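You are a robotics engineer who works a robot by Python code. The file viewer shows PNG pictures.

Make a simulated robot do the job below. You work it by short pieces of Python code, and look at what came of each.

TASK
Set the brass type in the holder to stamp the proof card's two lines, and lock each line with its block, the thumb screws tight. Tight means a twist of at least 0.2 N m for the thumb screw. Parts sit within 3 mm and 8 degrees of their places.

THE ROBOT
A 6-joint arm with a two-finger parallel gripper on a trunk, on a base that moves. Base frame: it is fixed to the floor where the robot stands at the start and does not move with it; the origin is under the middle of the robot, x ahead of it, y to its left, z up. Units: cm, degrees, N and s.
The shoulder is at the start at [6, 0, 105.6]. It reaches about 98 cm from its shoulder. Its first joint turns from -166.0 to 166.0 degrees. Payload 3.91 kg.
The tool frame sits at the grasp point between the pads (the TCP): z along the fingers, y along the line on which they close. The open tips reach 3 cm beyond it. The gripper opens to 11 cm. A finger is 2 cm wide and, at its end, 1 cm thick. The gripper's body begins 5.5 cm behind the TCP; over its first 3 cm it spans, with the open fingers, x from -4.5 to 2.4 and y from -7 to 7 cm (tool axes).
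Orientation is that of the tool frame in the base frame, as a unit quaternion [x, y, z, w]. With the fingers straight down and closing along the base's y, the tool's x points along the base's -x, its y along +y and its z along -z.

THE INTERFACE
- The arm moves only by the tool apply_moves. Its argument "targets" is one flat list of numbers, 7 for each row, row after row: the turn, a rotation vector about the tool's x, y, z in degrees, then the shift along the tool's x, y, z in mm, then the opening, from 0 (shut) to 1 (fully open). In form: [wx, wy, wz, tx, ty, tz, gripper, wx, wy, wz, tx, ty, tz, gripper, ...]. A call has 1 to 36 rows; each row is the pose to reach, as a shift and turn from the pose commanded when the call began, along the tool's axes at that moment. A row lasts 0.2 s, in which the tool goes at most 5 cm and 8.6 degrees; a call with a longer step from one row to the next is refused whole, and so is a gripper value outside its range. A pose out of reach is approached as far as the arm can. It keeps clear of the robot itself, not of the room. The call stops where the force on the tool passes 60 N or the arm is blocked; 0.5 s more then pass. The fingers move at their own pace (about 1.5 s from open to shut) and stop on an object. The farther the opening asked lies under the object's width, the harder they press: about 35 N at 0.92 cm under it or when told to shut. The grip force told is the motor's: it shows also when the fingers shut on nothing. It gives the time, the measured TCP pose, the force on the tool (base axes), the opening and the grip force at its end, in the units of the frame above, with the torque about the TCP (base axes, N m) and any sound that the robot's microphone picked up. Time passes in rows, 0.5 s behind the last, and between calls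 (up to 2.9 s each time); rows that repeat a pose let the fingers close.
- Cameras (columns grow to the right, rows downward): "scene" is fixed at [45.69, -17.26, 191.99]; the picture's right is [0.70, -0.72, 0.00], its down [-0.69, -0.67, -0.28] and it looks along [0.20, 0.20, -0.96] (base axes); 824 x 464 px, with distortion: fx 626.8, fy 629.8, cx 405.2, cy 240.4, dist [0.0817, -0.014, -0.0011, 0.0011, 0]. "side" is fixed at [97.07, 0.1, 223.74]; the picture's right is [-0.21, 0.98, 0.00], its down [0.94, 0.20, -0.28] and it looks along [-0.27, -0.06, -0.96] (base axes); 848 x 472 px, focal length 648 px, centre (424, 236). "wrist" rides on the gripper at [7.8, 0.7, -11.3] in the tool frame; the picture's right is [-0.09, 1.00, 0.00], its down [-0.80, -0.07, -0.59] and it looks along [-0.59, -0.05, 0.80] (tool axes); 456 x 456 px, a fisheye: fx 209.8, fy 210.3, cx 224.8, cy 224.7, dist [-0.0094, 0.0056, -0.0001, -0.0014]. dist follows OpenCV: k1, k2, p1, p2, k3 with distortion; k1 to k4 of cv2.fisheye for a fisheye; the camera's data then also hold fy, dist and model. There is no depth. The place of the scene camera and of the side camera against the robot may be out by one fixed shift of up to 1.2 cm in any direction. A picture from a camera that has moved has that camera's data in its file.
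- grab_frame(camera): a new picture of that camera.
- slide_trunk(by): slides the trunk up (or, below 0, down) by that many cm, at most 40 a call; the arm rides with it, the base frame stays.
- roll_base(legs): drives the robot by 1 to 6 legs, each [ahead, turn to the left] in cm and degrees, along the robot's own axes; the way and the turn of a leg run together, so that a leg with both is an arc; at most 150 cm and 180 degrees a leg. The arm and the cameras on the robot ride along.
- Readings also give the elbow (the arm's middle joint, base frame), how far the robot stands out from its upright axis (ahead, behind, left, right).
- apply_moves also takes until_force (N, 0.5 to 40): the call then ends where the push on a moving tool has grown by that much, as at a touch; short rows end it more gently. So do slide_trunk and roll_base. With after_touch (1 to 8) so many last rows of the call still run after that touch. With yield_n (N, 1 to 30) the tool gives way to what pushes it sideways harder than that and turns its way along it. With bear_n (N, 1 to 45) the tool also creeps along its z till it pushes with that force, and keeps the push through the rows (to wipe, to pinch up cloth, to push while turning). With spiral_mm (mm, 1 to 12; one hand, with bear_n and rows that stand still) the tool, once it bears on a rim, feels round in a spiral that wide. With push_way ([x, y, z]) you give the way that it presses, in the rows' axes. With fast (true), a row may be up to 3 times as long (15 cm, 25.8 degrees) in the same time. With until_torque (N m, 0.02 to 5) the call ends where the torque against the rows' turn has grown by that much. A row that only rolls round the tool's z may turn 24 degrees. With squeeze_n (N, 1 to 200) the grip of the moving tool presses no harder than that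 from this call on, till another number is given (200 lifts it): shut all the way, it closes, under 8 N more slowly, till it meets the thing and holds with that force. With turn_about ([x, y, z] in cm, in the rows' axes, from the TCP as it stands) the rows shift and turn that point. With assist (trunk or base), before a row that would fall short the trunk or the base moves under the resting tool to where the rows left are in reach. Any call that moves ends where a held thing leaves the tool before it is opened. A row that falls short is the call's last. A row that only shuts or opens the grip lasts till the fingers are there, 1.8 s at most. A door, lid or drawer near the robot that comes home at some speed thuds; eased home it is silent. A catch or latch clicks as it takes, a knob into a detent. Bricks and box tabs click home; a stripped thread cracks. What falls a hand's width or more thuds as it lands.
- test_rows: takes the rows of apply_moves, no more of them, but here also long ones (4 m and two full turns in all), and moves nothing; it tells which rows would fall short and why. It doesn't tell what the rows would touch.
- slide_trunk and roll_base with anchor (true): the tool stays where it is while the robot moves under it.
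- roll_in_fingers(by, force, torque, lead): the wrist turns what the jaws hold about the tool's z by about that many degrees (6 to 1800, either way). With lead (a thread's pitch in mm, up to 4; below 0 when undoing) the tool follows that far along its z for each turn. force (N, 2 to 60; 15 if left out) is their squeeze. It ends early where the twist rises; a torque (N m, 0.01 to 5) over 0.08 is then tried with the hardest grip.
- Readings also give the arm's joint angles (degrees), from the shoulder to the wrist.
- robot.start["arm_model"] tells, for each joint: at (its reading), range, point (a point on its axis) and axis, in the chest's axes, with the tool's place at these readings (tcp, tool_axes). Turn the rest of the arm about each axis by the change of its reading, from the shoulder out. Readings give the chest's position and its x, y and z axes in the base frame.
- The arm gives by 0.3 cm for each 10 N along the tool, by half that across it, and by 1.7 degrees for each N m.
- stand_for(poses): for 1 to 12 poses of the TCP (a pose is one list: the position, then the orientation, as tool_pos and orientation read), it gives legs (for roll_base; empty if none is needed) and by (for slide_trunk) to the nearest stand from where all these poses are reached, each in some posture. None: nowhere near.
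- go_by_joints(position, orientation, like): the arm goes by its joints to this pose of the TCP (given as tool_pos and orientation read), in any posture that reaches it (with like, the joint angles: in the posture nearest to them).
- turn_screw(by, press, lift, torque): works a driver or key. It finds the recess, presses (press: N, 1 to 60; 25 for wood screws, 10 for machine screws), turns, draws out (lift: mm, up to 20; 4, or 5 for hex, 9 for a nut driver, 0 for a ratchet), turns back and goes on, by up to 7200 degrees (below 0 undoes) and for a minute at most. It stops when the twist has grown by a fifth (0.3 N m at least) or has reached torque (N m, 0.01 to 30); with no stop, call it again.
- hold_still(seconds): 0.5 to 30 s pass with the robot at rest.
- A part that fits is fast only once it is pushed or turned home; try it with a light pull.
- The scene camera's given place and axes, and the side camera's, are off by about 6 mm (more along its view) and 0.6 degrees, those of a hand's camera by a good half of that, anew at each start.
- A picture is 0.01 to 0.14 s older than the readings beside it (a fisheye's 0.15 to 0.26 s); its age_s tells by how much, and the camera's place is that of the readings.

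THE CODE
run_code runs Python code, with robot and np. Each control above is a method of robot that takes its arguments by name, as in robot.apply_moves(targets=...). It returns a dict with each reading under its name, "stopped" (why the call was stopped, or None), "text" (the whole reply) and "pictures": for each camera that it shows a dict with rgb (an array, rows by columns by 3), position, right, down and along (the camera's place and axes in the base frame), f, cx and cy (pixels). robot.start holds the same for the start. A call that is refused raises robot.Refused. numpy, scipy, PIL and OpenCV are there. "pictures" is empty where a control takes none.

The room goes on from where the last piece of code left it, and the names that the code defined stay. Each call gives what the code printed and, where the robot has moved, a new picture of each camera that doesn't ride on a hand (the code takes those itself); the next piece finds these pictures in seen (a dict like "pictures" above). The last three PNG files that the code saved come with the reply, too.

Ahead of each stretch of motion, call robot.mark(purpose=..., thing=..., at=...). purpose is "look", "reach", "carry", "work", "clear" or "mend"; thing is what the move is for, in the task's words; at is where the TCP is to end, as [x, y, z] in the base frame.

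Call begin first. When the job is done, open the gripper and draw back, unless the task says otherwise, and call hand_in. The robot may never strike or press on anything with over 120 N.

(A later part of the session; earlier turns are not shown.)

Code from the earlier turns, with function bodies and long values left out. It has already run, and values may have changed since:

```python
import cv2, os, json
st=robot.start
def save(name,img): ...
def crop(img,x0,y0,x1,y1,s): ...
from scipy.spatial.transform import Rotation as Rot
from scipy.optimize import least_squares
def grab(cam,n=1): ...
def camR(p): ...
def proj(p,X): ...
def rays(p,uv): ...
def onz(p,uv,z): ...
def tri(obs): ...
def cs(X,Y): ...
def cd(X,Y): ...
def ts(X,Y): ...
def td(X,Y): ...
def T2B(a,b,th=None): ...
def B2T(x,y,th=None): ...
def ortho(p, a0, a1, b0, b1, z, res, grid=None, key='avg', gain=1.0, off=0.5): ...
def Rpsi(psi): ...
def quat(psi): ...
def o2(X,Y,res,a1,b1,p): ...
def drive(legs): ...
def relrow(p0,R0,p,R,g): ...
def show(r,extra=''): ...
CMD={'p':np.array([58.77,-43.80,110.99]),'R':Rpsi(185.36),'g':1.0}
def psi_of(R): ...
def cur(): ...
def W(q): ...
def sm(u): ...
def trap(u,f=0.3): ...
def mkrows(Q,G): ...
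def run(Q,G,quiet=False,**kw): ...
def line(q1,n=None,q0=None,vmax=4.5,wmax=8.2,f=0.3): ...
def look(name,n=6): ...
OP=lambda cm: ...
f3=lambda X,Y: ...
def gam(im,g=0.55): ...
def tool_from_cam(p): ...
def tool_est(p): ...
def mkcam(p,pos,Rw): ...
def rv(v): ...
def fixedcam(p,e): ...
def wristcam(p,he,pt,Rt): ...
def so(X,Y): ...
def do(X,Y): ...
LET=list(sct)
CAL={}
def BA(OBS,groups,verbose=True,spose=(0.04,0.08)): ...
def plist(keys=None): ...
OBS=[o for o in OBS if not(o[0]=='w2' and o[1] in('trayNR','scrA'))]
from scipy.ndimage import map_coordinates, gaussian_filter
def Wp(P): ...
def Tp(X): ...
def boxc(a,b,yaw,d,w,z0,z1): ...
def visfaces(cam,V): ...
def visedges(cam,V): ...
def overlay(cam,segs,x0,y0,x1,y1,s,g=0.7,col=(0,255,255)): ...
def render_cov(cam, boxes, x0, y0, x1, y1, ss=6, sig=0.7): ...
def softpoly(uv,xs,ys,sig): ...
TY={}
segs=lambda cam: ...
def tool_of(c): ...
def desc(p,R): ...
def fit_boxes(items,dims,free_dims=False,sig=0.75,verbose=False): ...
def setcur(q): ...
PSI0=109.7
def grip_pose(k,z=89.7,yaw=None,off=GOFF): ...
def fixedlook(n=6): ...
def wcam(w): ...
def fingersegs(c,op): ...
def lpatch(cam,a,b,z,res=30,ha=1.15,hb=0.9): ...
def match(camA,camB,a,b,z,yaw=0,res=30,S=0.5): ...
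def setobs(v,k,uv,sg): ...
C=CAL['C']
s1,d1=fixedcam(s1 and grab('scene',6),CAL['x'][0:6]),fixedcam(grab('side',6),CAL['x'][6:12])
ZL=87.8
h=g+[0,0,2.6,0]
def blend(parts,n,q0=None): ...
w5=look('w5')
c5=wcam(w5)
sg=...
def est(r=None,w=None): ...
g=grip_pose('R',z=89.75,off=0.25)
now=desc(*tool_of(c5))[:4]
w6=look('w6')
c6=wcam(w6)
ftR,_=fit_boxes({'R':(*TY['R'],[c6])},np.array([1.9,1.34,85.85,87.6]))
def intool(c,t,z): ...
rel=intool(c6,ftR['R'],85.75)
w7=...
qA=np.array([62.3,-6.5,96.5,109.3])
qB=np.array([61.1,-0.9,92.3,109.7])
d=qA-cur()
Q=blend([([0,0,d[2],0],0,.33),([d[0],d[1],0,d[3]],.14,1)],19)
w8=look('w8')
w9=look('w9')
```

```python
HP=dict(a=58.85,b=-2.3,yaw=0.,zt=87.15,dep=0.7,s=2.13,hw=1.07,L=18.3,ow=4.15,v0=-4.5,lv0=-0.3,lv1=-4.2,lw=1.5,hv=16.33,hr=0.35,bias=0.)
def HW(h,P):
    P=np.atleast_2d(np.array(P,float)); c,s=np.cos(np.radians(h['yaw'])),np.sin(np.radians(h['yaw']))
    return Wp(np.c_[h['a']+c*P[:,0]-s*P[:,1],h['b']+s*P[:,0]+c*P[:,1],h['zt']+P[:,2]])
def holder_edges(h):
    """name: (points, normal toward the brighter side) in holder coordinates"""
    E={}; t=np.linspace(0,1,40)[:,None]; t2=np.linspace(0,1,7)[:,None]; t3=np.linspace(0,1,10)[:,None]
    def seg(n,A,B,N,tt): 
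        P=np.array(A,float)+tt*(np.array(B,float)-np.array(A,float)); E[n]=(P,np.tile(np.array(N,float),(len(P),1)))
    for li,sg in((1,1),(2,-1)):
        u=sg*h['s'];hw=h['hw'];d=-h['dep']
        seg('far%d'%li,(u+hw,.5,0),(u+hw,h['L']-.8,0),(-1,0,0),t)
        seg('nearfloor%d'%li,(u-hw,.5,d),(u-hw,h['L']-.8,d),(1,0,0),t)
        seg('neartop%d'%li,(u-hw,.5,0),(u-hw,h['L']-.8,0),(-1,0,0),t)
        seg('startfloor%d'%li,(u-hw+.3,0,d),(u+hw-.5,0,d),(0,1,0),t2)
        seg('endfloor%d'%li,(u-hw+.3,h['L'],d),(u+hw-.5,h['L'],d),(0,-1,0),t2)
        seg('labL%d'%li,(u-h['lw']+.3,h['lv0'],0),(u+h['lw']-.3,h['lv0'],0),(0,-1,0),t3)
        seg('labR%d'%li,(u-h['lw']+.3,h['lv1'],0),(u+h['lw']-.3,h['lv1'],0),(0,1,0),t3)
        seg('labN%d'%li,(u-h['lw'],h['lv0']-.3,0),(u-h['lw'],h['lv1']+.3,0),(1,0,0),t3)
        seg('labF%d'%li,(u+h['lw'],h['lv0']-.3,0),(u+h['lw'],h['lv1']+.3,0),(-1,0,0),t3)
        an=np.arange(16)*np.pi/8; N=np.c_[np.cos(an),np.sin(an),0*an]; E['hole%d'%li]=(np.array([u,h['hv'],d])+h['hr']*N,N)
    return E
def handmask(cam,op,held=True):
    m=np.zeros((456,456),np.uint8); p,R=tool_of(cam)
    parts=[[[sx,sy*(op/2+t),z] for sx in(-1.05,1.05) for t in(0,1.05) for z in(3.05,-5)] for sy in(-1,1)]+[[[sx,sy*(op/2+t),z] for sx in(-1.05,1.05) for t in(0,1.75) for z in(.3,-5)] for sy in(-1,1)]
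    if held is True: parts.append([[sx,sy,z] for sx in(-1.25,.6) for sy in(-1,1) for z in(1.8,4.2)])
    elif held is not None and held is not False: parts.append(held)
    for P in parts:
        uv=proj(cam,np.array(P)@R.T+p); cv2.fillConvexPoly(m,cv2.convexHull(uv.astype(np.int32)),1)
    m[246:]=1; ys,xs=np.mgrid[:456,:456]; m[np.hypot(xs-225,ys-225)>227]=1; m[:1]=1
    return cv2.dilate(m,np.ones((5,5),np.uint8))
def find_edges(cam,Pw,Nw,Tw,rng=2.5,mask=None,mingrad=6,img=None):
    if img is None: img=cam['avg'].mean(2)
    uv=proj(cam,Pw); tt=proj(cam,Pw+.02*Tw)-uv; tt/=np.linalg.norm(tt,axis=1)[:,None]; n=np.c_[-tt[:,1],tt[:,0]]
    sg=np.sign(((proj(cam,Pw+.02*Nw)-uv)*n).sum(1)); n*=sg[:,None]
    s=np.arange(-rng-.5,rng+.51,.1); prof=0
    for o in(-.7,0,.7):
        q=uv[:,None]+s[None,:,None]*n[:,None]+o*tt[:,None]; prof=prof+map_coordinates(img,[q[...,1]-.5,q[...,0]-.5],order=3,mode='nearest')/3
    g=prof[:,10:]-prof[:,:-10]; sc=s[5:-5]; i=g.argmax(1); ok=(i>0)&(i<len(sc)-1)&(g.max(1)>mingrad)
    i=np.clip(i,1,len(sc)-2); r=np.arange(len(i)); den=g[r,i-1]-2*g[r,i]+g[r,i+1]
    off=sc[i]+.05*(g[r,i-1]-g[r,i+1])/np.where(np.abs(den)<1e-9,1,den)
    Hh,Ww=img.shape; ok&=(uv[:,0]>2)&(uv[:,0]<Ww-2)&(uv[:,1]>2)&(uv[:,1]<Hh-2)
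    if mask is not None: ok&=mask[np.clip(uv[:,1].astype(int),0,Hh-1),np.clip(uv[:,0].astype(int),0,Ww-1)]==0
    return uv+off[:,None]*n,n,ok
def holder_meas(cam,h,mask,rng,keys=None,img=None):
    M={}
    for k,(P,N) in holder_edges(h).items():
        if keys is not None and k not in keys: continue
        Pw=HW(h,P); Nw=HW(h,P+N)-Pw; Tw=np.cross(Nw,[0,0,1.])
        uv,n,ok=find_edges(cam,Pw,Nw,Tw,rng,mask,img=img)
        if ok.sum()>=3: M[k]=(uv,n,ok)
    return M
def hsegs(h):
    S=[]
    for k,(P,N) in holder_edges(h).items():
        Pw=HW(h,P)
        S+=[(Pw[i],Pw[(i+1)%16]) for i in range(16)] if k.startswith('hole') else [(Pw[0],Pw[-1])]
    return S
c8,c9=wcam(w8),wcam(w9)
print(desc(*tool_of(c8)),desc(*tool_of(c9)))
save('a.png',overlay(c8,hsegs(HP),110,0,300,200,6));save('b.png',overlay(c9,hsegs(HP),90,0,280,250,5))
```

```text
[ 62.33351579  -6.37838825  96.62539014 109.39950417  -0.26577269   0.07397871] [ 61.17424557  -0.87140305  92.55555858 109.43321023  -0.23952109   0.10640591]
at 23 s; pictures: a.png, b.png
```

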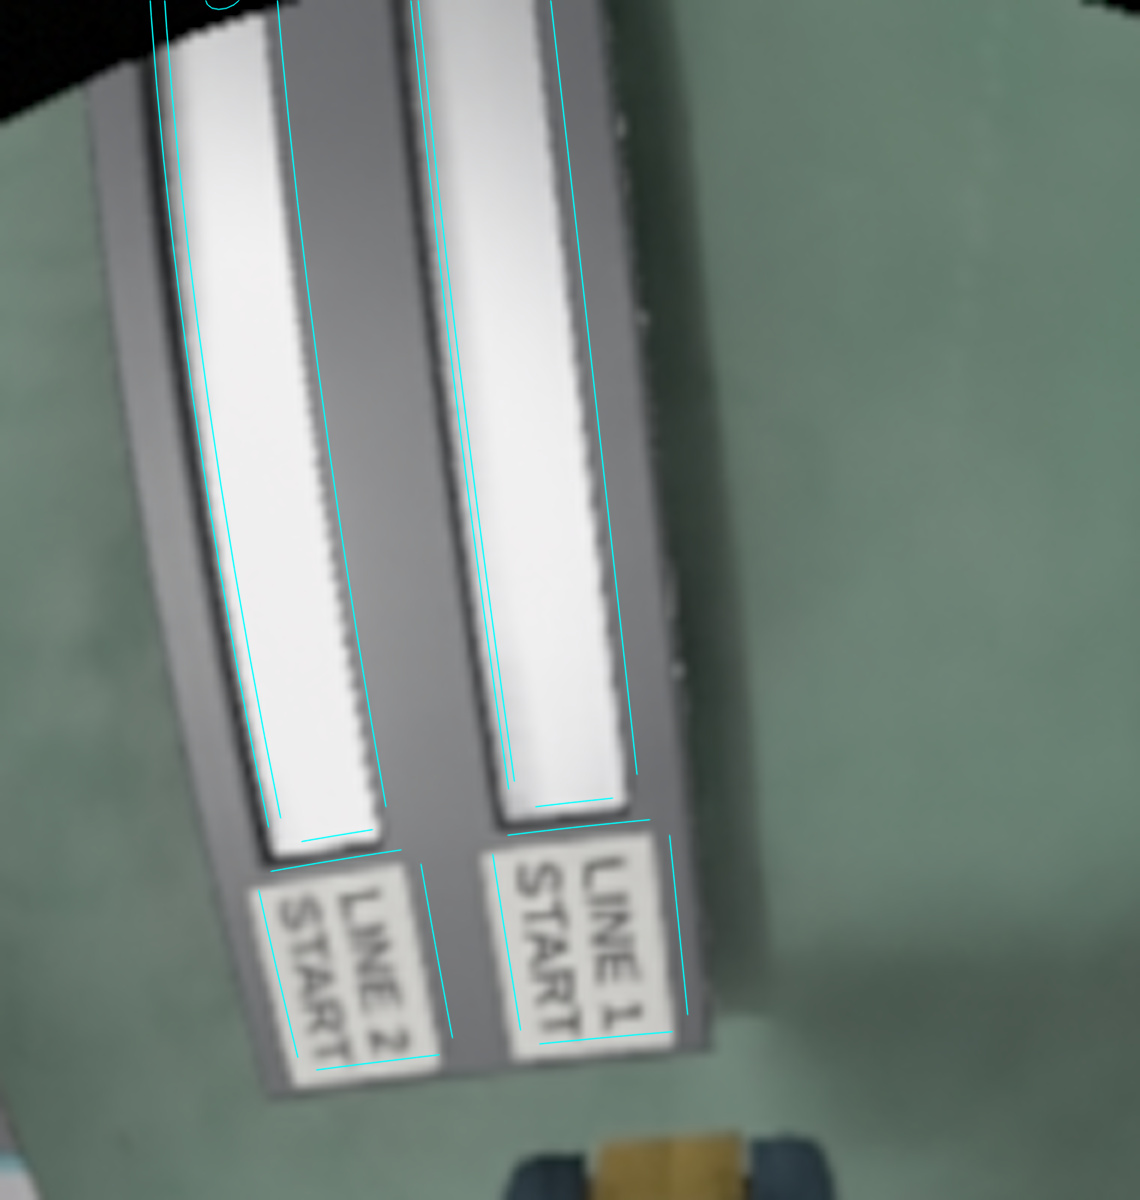

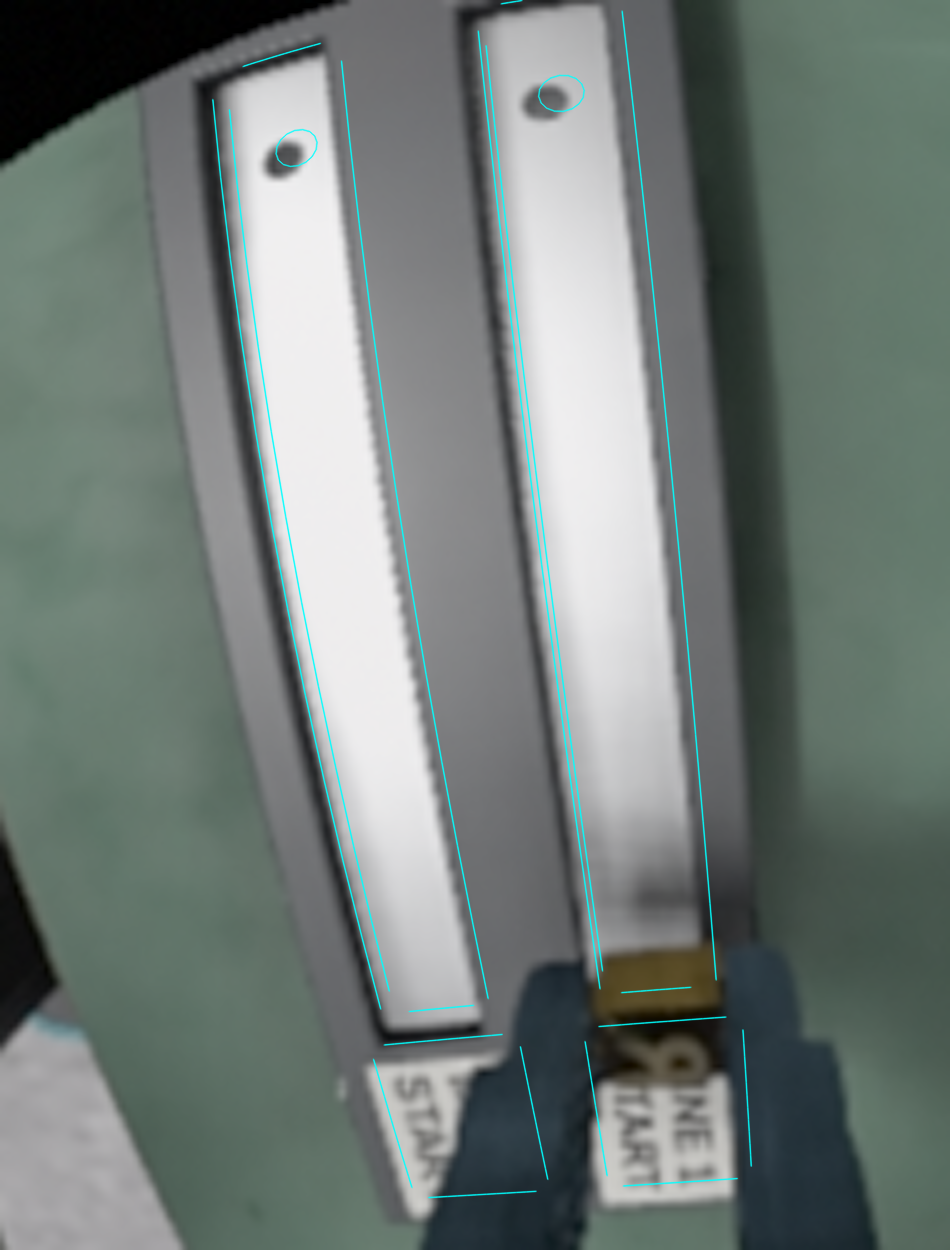

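```python
def movecam(c,e):
    """shift/turn the tool by e (table axes a,b,z; degrees about a,b,z) and return the moved camera"""
    p,R=tool_of(c); dR=rv(np.r_[T2B(e[3],e[4]),e[5]]); d=dict(c); Rw=camR(c)@dR.T
    d.update(position=p+np.r_[T2B(e[0],e[1]),e[2]]+dR@(c['position']-p),right=Rw[0],down=Rw[1],along=Rw[2]); return d
def edge_res(cam,h,M,sig=.25):
    E=holder_edges(h); out=[]
    for k,(uv,n,ok) in M.items():
        e=((proj(cam,HW(h,E[k][0]))-uv)*n).sum(1)-h['bias']; out.append(e[ok]/sig*(0.5 if len(e)==40 else 1)*(.4 if k.startswith('neartop') else 1))
    return np.concatenate(out)
def fit_holder(h,cams,masks,free,rngs=(3,2,1.5),fixedc=(),keys=None):
    h=dict(h); es=np.zeros((len(cams),6)); ef=np.zeros((len(fixedc),3))
    def shiftc(c,e): d=dict(c); d['position']=c['position']+e; return d
    for rng in rngs:
        Ms=[holder_meas(movecam(c,e),h,m,rng,keys) for c,e,m in zip(cams,es,masks)]
        Mf=[holder_meas(shiftc(c,e),h,None,rng,[k for k in holder_edges(h) if k[:3] in('lab','hol')]) for c,e in zip(fixedc,ef)]
        nf=len(free);nc=6*len(cams)
        def res(x):
            g=dict(h);g.update(zip(free,x[:nf])); ee=x[nf:nf+nc].reshape(-1,6); ff=x[nf+nc:].reshape(-1,3)
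            return np.concatenate([edge_res(movecam(c,e),g,M) for c,e,M in zip(cams,ee,Ms)]+[edge_res(shiftc(c,e),g,M,.6) for c,e,M in zip(fixedc,ff,Mf)]+[(ee/[.04,.04,.04,.1,.1,.1]).ravel(),ff.ravel()/.3])
        s=least_squares(res,np.r_[[h[k] for k in free],es.ravel(),ef.ravel()],loss='soft_l1')
        h.update(zip(free,s.x[:nf])); es=s.x[nf:nf+nc].reshape(-1,6); ef=s.x[nf+nc:].reshape(-1,3)
    sd=np.sqrt(np.diag(np.linalg.pinv(s.jac.T@s.jac)))
    return h,es,dict(zip(free,sd)),Ms
h0=dict(HP);h0.update(a=58.62,b=-2.5)
m8,m9=handmask(c8,1.97),handmask(c9,1.97)
H1,es,sd_,Ms=fit_holder(h0,[c8,c9],[m8,m9],['a','b','yaw','zt','dep','s','hw','L','lv0','lv1','lw','hv','hr','bias'],fixedc=[C['sc'],C['sd']])
print({k:(round(float(v),3),round(float(sd_.get(k,0)),3)) for k,v in H1.items()});print(es.round(3))
for c,e,M in zip([c8,c9],es,Ms):
    cc=movecam(c,e);E=holder_edges(H1)
    print({k:(round(float((((proj(cc,HW(H1,E[k][0]))-uv)*n).sum(1)-H1['bias'])[ok].mean()),2),round(float((((proj(cc,HW(H1,E[k][0]))-uv)*n).sum(1))[ok].std()),2)) for k,(uv,n,ok) in M.items()})
c9m=movecam(c9,es[1])
save('b.png',overlay(c9m,hsegs(H1),90,0,280,250,5))
save('a.png',overlay(c9m,hsegs(H1),155,165,265,250,12))
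```

```text
{'a': (58.677, 0.033), 'b': (-2.492, 0.052), 'yaw': (0.11, 0.055), 'zt': (87.484, 0.062), 'dep': (0.813, 0.03), 's': (2.099, 0.006), 'hw': (1.079, 0.007), 'L': (28.988, 1.243), 'ow': (4.15, 0.0), 'v0': (-4.5, 0.0), 'lv0': (-0.312, 0.017), 'lv1': (-4.195, 0.018), 'lw': (1.437, 0.01), 'hv': (16.349, 0.048), 'hr': (0.324, 0.008), 'bias': (-0.081, 0.064)}
[[-0.006 -0.037 -0.01   0.01  -0.049  0.003]
 [ 0.012  0.044  0.011  0.056  0.008 -0.004]]
{'far1': (-0.08, 0.15), 'nearfloor1': (-0.16, 0.21), 'neartop1': (-0.55, 0.11), 'startfloor1': (-0.13, 0.08), 'labL1': (0.01, 0.13), 'labR1': (-0.06, 0.1), 'labN1': (0.01, 0.1), 'labF1': (0.06, 0.15), 'far2': (0.16, 0.13), 'nearfloor2': (0.11, 0.19), 'neartop2': (-0.06, 0.12), 'startfloor2': (0.04, 0.18), 'labL2': (-0.09, 0.16), 'labR2': (0.07, 0.12), 'labN2': (-0.02, 0.11), 'labF2': (-0.06, 0.11)}
{'far1': (-0.18, 0.17), 'nearfloor1': (-0.36, 0.36), 'neartop1': (-0.63, 0.1), 'labR1': (-0.09, 0.14), 'hole1': (-0.06, 0.09), 'far2': (0.06, 0.18), 'nearfloor2': (0.16, 0.25), 'neartop2': (-0.2, 0.42), 'startfloor2': (0.14, 0.14), 'labL2': (-0.0, 0.12), 'labN2': (0.02, 0.1), 'hole2': (0.02, 0.16)}
at 23 s; pictures: b.png, a.png
```

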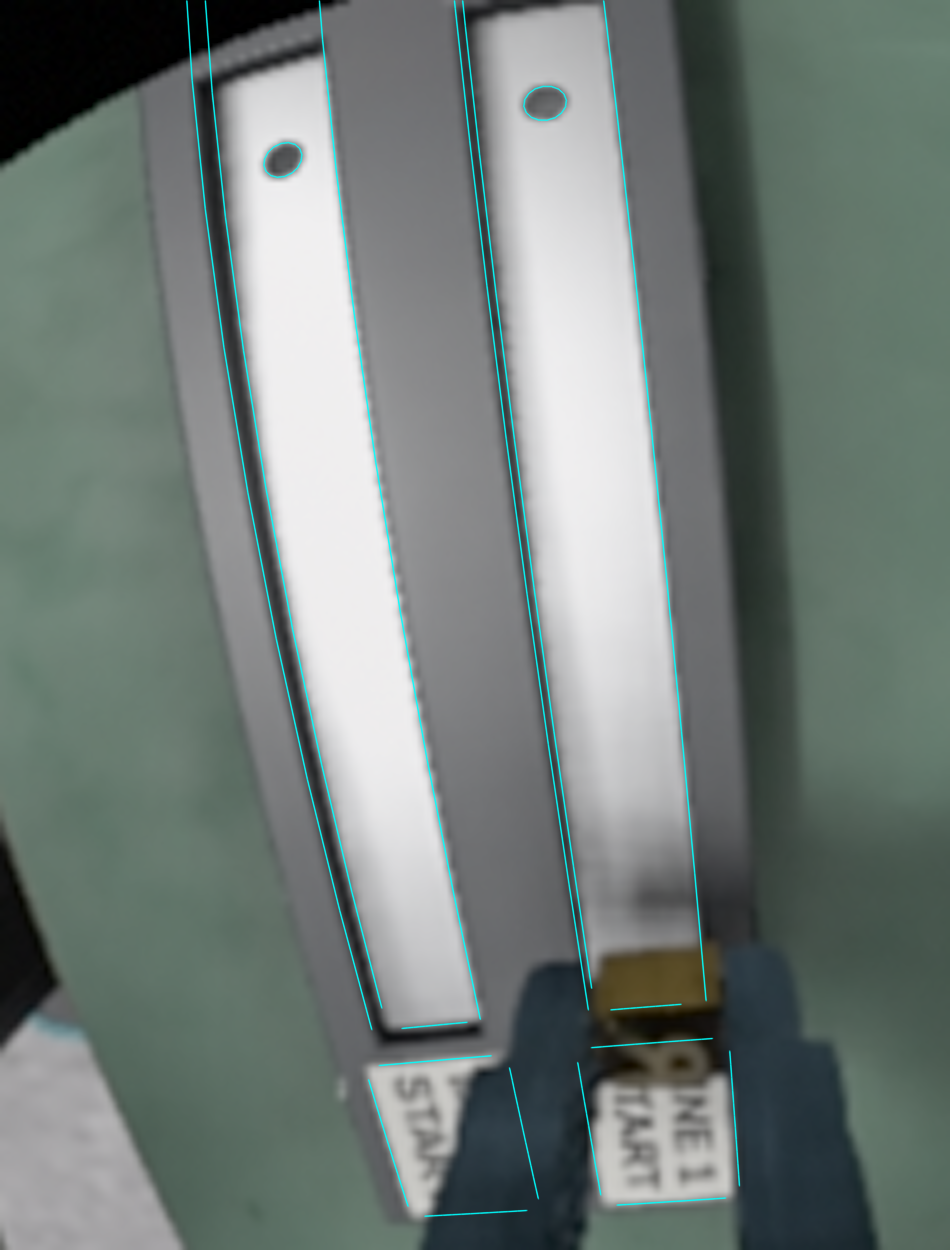

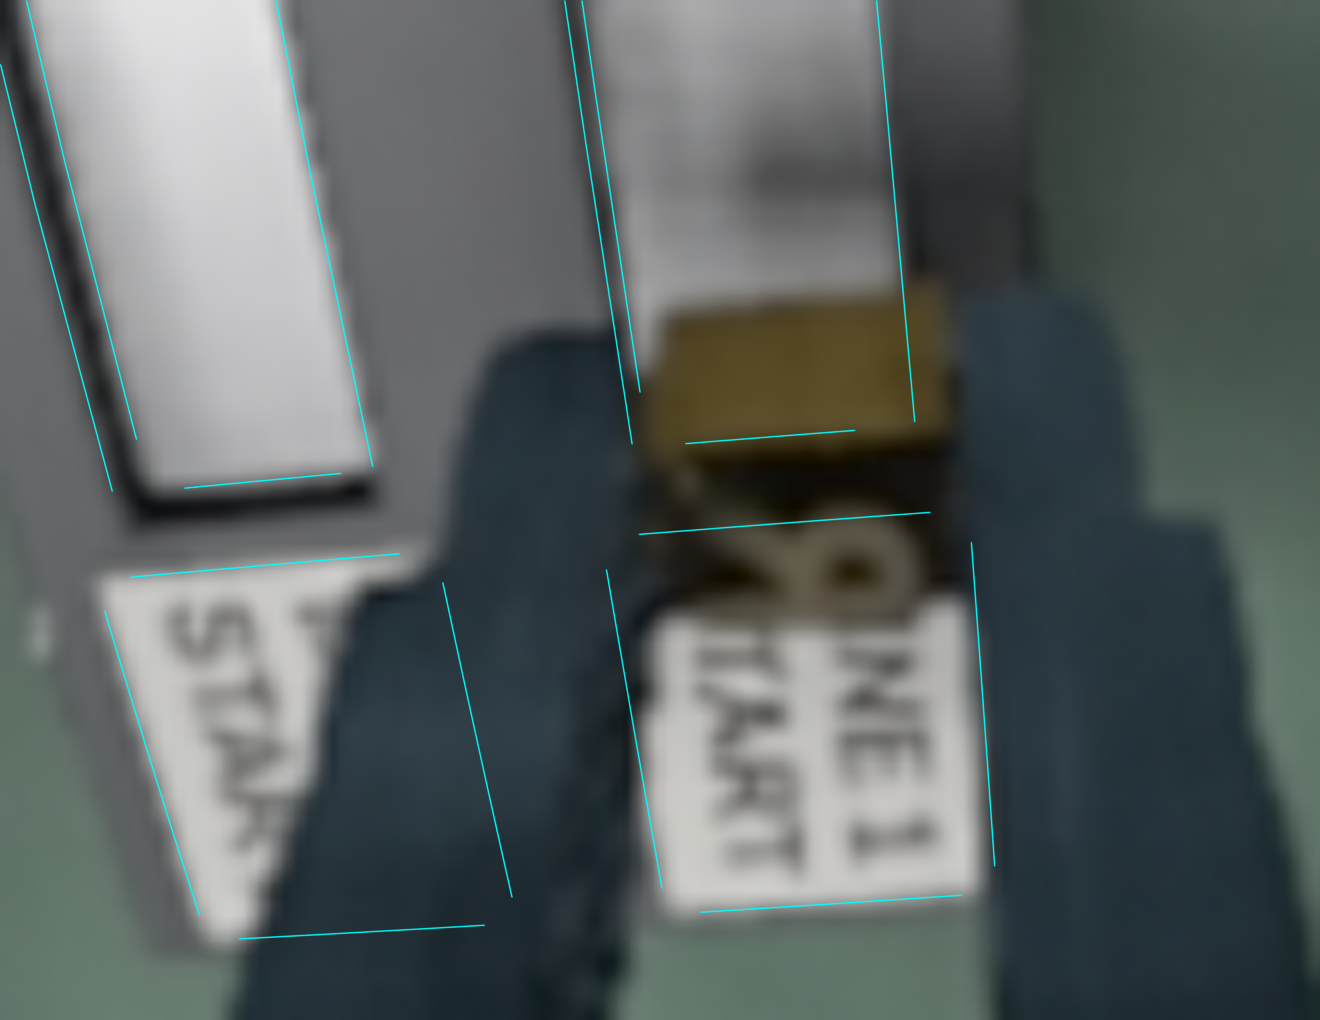

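```python
H1['L']=18.3
H1,es,sd_,Ms=fit_holder(H1,[c8,c9],[m8,m9],['a','b','yaw','zt','dep','s','hw','lv0','lv1','lw','hv','hr','bias'],rngs=(1.5,1.5),fixedc=[C['sc'],C['sd']])
print({k:round(float(v),3) for k,v in H1.items()}); c9m=movecam(c9,es[1])
def toolcam(w):
    c=wristcam(w,CAL['he'],np.zeros(3),np.eye(3)); c['cx']+=CAL['pp'][0];c['cy']+=CAL['pp'][1]; return c
def held_face(w,zb,x0=0.38,h=2.0,hd=0.97,draw=None):
    """front (camera side) face of the held part: x of its lower and upper edge, y of its sides"""
    c=toolcam(w); I=c['avg']; img=(I[...,0]-I[...,2])*1.5
    t=np.linspace(0,1,9)[:,None]; x=x0; y=0; out={}
    for it in range(3):
        def one(A,B,N,sol,rng):
            P=np.array(A,float)+t*(np.array(B,float)-np.array(A,float)); T=np.tile(np.array(B,float)-np.array(A,float),(9,1)); T/=np.linalg.norm(T,axis=1)[:,None]
            uv,n,ok=find_edges(c,P,np.tile(np.array(N,float),(9,1)),T,rng,None,3,img)
            d=rays(c,uv); ax,val=sol; X=c['position']+d*((val-c['position'][ax])/d[:,ax])[:,None]; return X[ok]
        rng=4 if it==0 else 2
        Bt=one((x,y-.7,zb),(x,y+.7,zb),(0,0,-1),(2,zb),rng)
        if len(Bt)>2: x=float(np.median(Bt[:,0]))
        Tt=one((x,y-.7,zb-h),(x,y+.7,zb-h),(0,0,1),(0,x),rng)
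        Lf=one((x,y-hd,zb-.35),(x,y-hd,zb-h+.4),(0,1,0),(0,x),2.5); Rt=one((x,y+hd,zb-.35),(x,y+hd,zb-h+.4),(0,-1,0),(0,x),2.5)
        if len(Lf)>2 and len(Rt)>2: y=float(np.median(Lf[:,1])+np.median(Rt[:,1]))/2
    out=dict(x=x,y=y,wid=float(np.median(Rt[:,1])-np.median(Lf[:,1])),h=zb-float(np.median(Tt[:,2])) if len(Tt) else np.nan,slope=float(np.degrees(np.polyfit(Bt[:,1],Bt[:,0],1)[0])),n=(len(Bt),len(Tt),len(Lf),len(Rt)))
    if draw:
        V=np.array([[x-1.4*(i<0),y+j,z] for z in(zb,zb-h) for i,j in((-1,-1),(1,-1),(1,1),(-1,1))],float)
        save(draw,overlay(c,visedges(c,V),170,150,290,262,8))
    return {k:(round(v,3) if k!='n' else v) for k,v in out.items()}
for w in (w6,w7,w8,w9): print(held_face(w,4.07,draw='a.png'))
def Hloc(h,X):
    t=Tp(X); c,s=np.cos(np.radians(h['yaw'])),np.sin(np.radians(h['yaw'])); da,db=t[:,0]-h['a'],t[:,1]-h['b']
    return np.c_[c*da+s*db,-s*da+c*db,t[:,2]-h['zt']]
hf=held_face(w9,4.07); p,R=tool_of(c9m)
print('foot centre in holder',Hloc(H1,p+R@[hf['x']-.7,hf['y'],4.07]),desc(p,R))
```

```text
{'a': 58.679, 'b': -2.483, 'yaw': 0.101, 'zt': 87.482, 'dep': 0.787, 's': 2.096, 'hw': 1.078, 'L': 18.3, 'ow': 4.15, 'v0': -4.5, 'lv0': -0.308, 'lv1': -4.202, 'lw': 1.443, 'hv': 16.345, 'hr': 0.319, 'bias': -0.133}
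{'x': 0.466, 'y': 0.013, 'wid': 1.962, 'h': 1.958, 'slope': 0.282, 'n': (9, 9, 9, 9)}
{'x': 0.446, 'y': -0.008, 'wid': 1.998, 'h': 1.994, 'slope': -0.379, 'n': (9, 9, 9, 9)}
{'x': 0.477, 'y': -0.003, 'wid': 1.963, 'h': 2.085, 'slope': -0.5, 'n': (9, 9, 9, 9)}
{'x': 0.438, 'y': -0.002, 'wid': 1.981, 'h': 1.99, 'slope': 2.293, 'n': (9, 9, 9, 9)}
foot centre in holder [[2.49200946 1.40209917 1.01539573]] [ 61.18897854  -0.83345917  92.5687076  109.43813133  -0.24492281   0.26249116]
at 23 s; pictures: a.png
```

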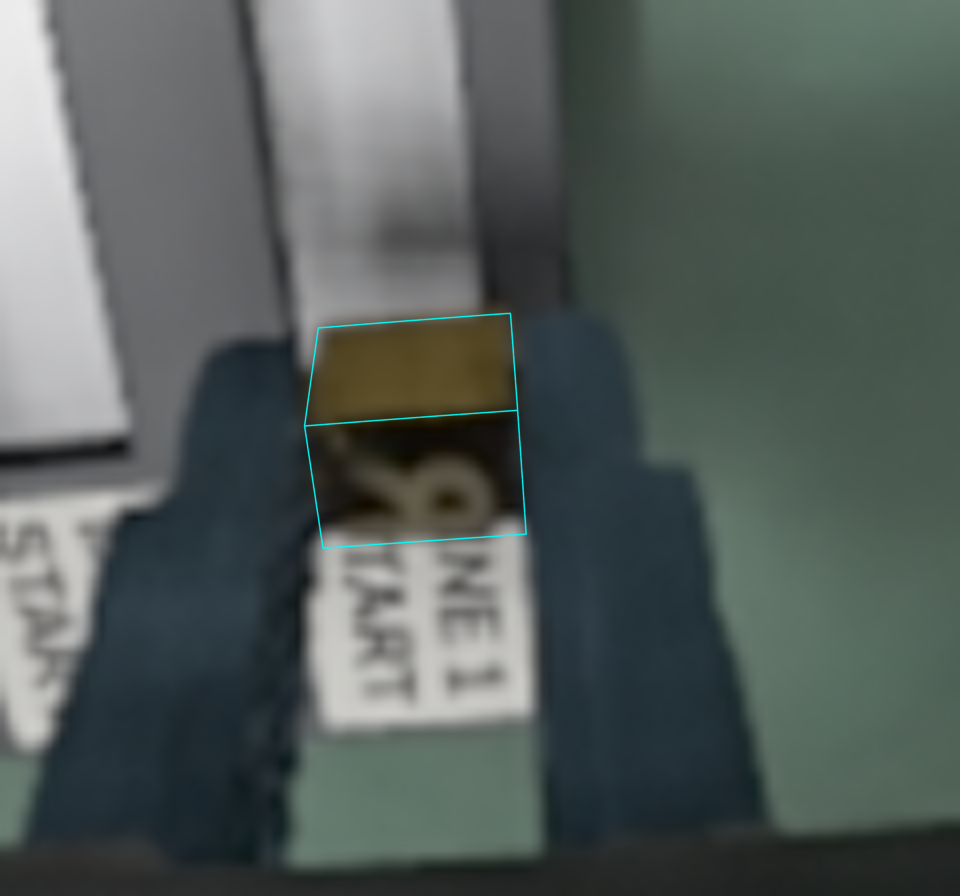

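```python
HOLD=dict(H1)
def locate(w,op=1.97,held=True,keys=None,extra=None,verbose=True):
    """tool pose from the holder's edges, with the readings as a prior"""
    c=wcam(w); m=handmask(c,op,held)
    if extra is not None: m|=extra(c)
    e=np.zeros(6)
    for rng in(3,1.8,1.3):
        M=holder_meas(movecam(c,e),HOLD,m,rng,keys)
        s=least_squares(lambda x:np.r_[edge_res(movecam(c,x),HOLD,M),x/[.06,.05,.05,.1,.1,.1]],e,loss='soft_l1'); e=s.x
    cc=movecam(c,e); r=edge_res(cc,HOLD,M)
    if verbose: print('  vis',desc(*tool_of(cc)).round(3),'corr',e.round(2),'n',len(r),'rms %.2f'%np.sqrt((r**2).mean()))
    return cc
def anchor(cc,tilt=True):
    p,R=tool_of(cc); CMD['p']=p; CMD['R']=R if tilt else Rpsi(psi_of(R))
def Hpose(u,v,z,xf,zb=4.07):
    """TCP pose with the held part's front face (tool x = xf) at holder v, its foot z above the holder's top"""
    t=Tp(HW(HOLD,[u,v-xf,z+zb]))[0]; return np.r_[t,PSI0+HOLD['yaw']]
def foot(cc,xf,zb=4.07,y=0):
    p,R=tool_of(cc); return Hloc(HOLD,p+R@[xf,y,zb])[0]
anchor(c9m); xf=0.45
q=Hpose(HOLD['s'],1.4+.25,0.3,xf); print(q)
run(line(q,n=4),0.0); w10=look('w10'); c10=locate(w10); print(foot(c10,xf),held_face(w10,4.07))
save('a.png',overlay(c10,hsegs(HOLD),155,150,275,250,11))
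```

```text
[ 60.77298541  -1.27959431  91.85220517 109.8008919 ]
t 24.4 ab [60.61 -1.29] z 91.89 psi 109.79 tilt [ 0.29 -0.21] F [ 0.1 -0.5] -0.8 T [-0.01, 0.04, 0.0] op 1.97 gf 12.7 stop None cmd [ 60.77  -1.28  91.85 109.8 ]
  vis [ 60.789  -1.289  91.828 109.896   0.323   0.012] corr [ 0.13  0.01 -0.04  0.2   0.01  0.07] n 254 rms 0.54
[2.13471979 1.64155244 0.27577866] {'x': 0.471, 'y': -0.021, 'wid': 1.983, 'h': 2.04, 'slope': -0.154, 'n': (9, 9, 9, 9)}
at 24 s; pictures: scene, side, a.png
```

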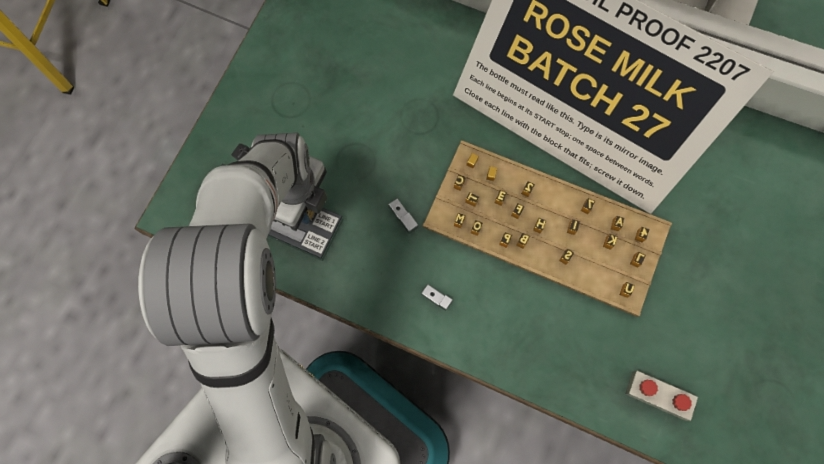

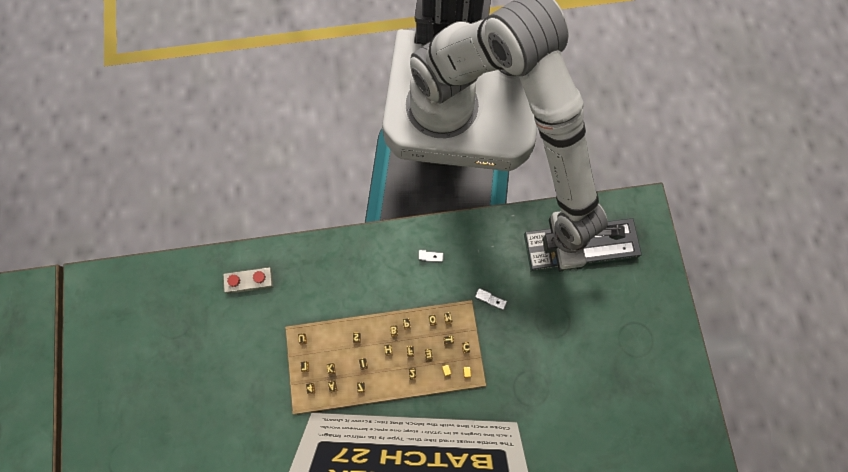

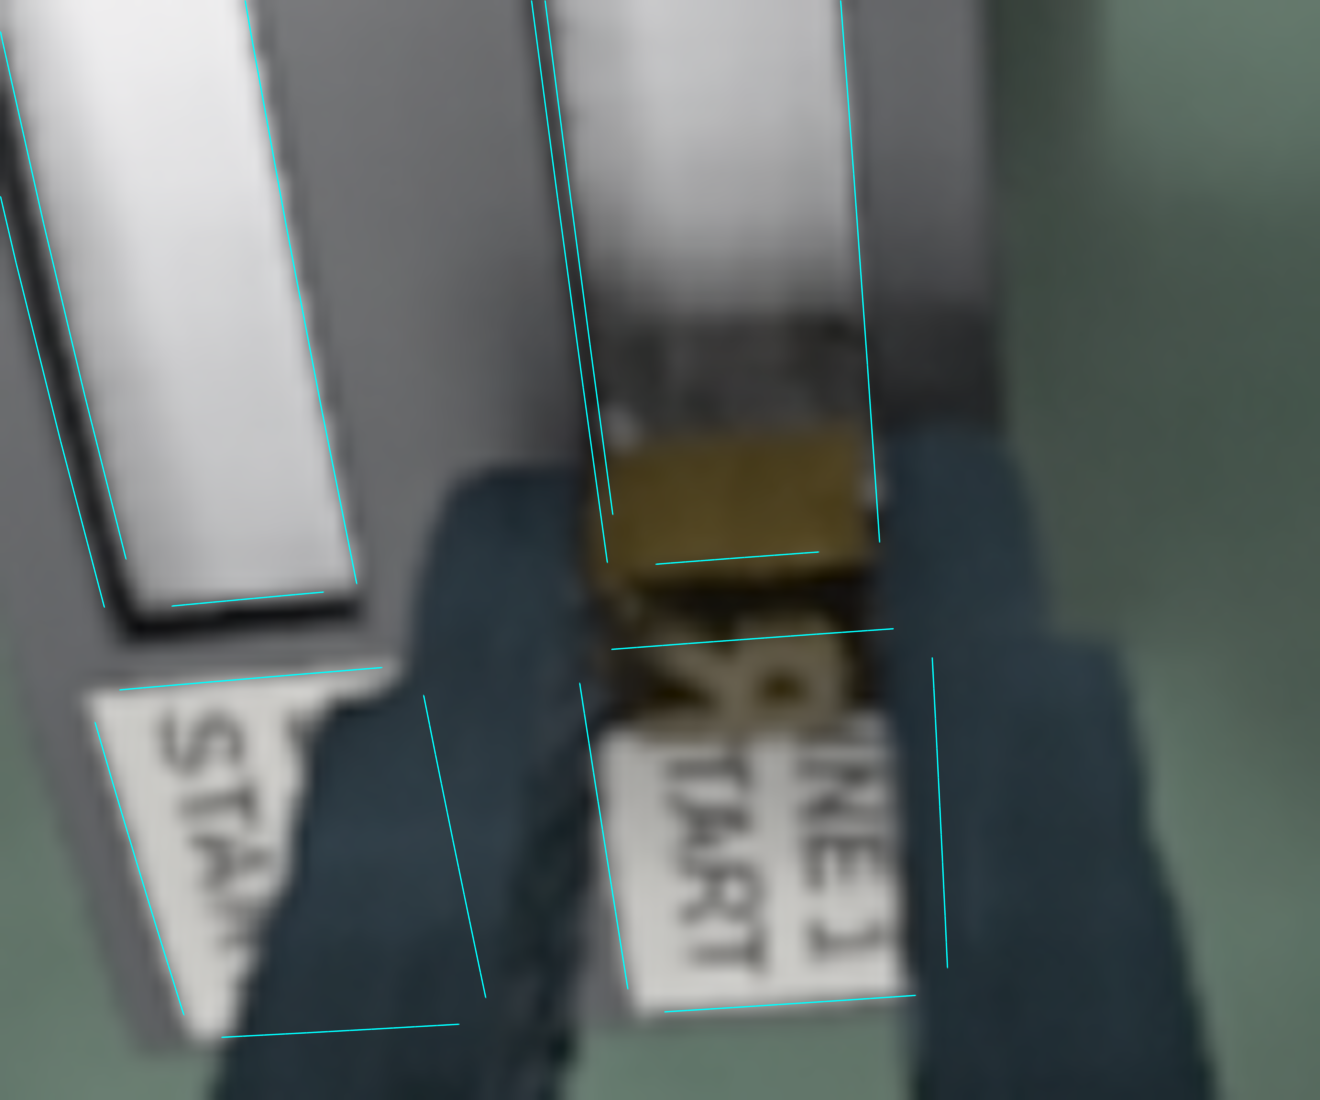

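```python
q0=cur(); Q=[q0+[-.02,0,-dz,0] for dz in(.15,.35,.55,.72,.86,.97,1.06,1.14,1.22,1.3)]
r=run(Q,0.0,until_force=3); w11=look('w11'); c11=locate(w11); print(foot(c11,xf),held_face(w11,4.07))
save('a.png',overlay(c11,hsegs(HOLD),155,150,275,250,11,g=.55))
```

```text
TEXT time: 26.3
tool_pos: [57.72, 19.25, 90.9]
orientation: [0.575, 0.818, 0.002, 0.003]
force: [-0.3, -0.2, 1.2]
ft_torque: [0.02, 0.01, 0.04]
opening: 1.97
grip_force: 12.6
joint angles: [-41.7, 23.8, 0.0, 124.1, -0.7, 31.9, 117.8]
elbow: [41.91, 2.35, 140.43]
joints allow a turn about the tool's z of: [50.0, -290.0]
trunk travel left (down, up): [-48.1, 12.9]
robot x, y, heading: [22.71, -12.2, 5.4]
stands out: [43.8, 26.0, 38.4, 26.3]
chest position: [22.6, -12.38, 105.63]
chest axes: [[0.9956, 0.0938, 0.0], [-0.0938, 0.9956, 0.0], [0.0, 0.0, 1.0]]
stopped in row 7: the force on the tool changed by as much as was asked; the commanded pose now lies on the row's line, as far along as the tool got
t 26.3 ab [60.83 -1.33] z 90.9 psi 109.79 tilt [ 0.39 -0.15] F [-0.3 -0.1] 1.2 T [0.02, 0.01, 0.04] op 1.97 gf 12.6 stop stopped in row 7: the force on the tool changed by as much as was asked; the commanded pose now lies on the row's line, as far along as the tool got cmd [ 60.83  -1.33  90.9  109.79]
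  vis [ 60.802  -1.303  90.881 109.91    0.339   0.118] corr [ 0.04  0.01 -0.01  0.27  0.07  0.08] n 228 rms 0.63
[ 2.1480995   1.63520086 -0.66995347] {'x': 0.49, 'y': -0.01, 'wid': 1.98, 'h': 2.084, 'slope': -1.05, 'n': (9, 9, 9, 9)}
at 26 s; pictures: scene, side, a.png
```

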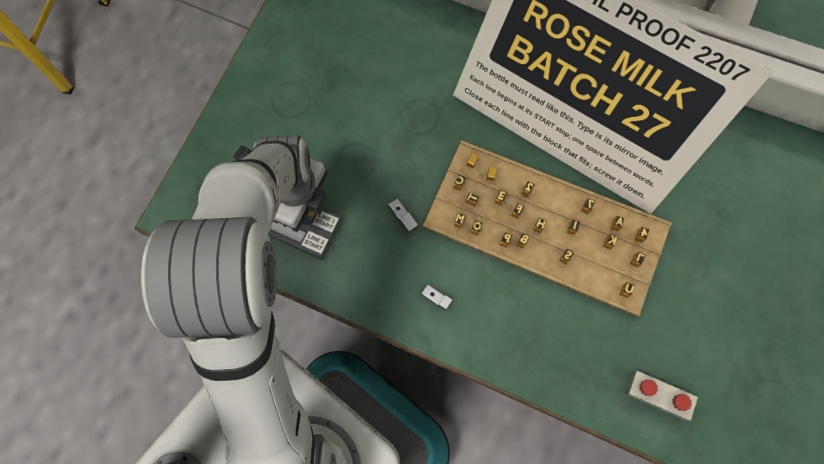

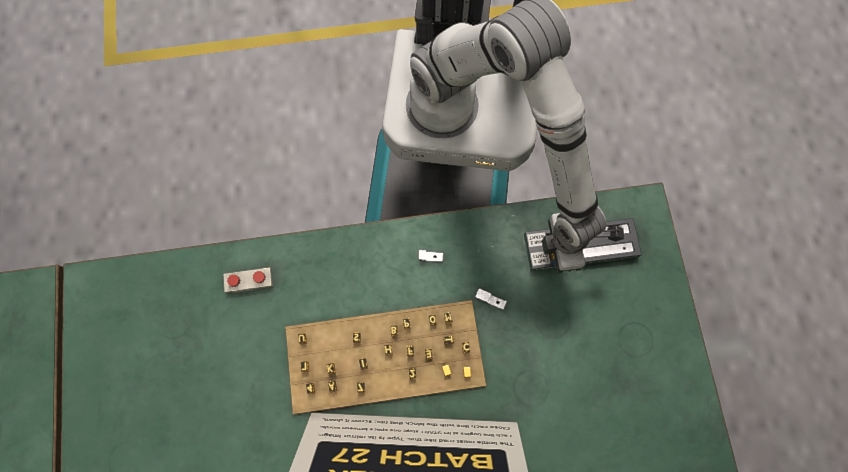

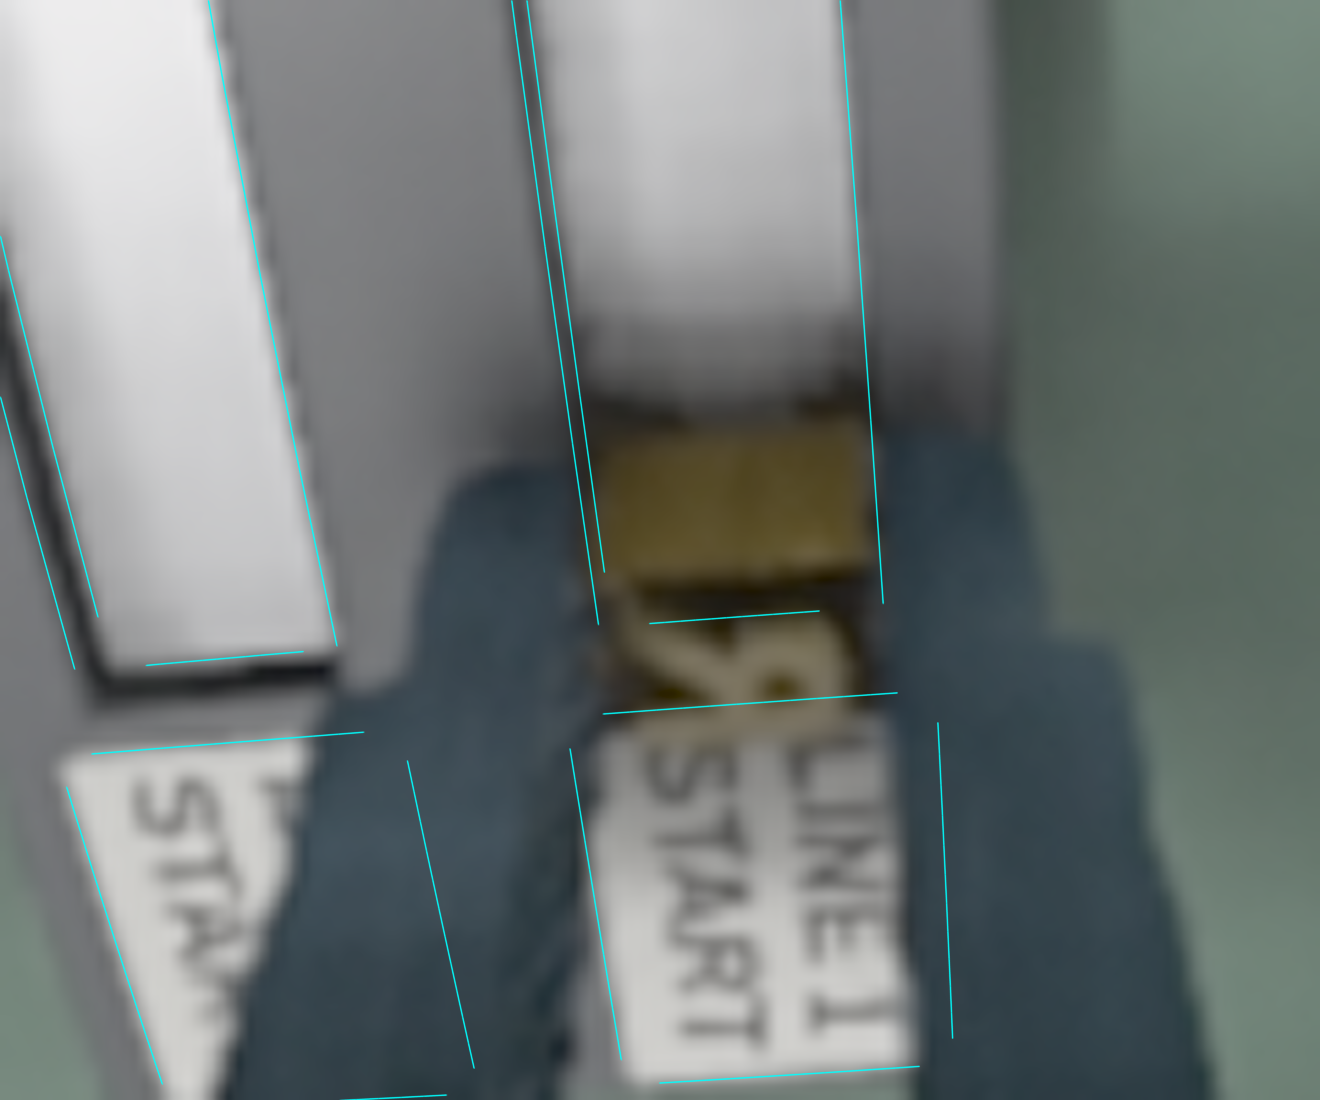

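```python
VERB=False
def run(Q,G,quiet=False,**kw):
    Q=np.atleast_2d(np.array(Q,float)); G=np.broadcast_to(np.array(G,float),(len(Q),))
    p0,R0=CMD['p'].copy(),CMD['R'].copy()
    r=robot.apply_moves(targets=mkrows(Q,G),**kw)
    if r['stopped'] is None and not any(k in kw for k in('bear_n','yield_n')):
        CMD['p']=W(Q[-1]);CMD['R']=Rpsi(Q[-1][3])
    else:
        CMD['p']=np.array(r['tool_pos'],float);CMD['R']=Rpsi(psi_of(Rot.from_quat(r['orientation']).as_matrix()))
        if VERB: print('TEXT',r['text'])
    CMD['g']=float(G[-1]);CMD['r']=r
    extra={k:v for k,v in r.items() if k not in st and k not in('elbow',"joints allow a turn about the tool's z of")}
    r2=dict(r); r2['stopped']=r['stopped'][:70] if r['stopped'] else None
    show(r2,'cmd '+str(cur().round(2))+' '+(str(extra) if extra else ''))
    return r
anchor(c11,tilt=False)
robot.mark(purpose='carry',thing='brass type R',at=W(cur()+[0,-.22,0,0]).tolist())
q0=cur(); Q=[q0+[-.02,-d,.03,0] for d in(.08,.16,.23,.29,.35,.41)]
r=run(Q,0.0,until_force=2); w12=look('w12'); c12=locate(w12); print(foot(c12,xf),held_face(w12,4.07))
save('a.png',overlay(c12,hsegs(HOLD),155,150,275,250,11,g=.55))
```

```text
t 27.7 ab [60.73 -1.34] z 90.95 psi 109.79 tilt [ 0.36 -0.31] F [-0.2 -0.6] 0.4 T [-0.02, 0.03, 0.01] op 1.97 gf 13.2 stop stopped in row 4: the force on the tool changed by as much as was aske cmd [ 60.73  -1.34  90.95 109.79] {'stopped in row 4': "the force on the tool changed by as much as was asked; the commanded pose now lies on the row's line, as far along as the tool got"}
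  vis [ 60.749  -1.425  90.9   109.91    0.336  -0.047] corr [ 0.03 -0.07 -0.05  0.14  0.05  0.1 ] n 225 rms 0.59
[ 2.09458498  1.50104095 -0.6522985 ] {'x': 0.48, 'y': -0.012, 'wid': 1.972, 'h': 2.055, 'slope': 0.483, 'n': (9, 9, 9, 9)}
at 28 s; pictures: scene, side, a.png
```

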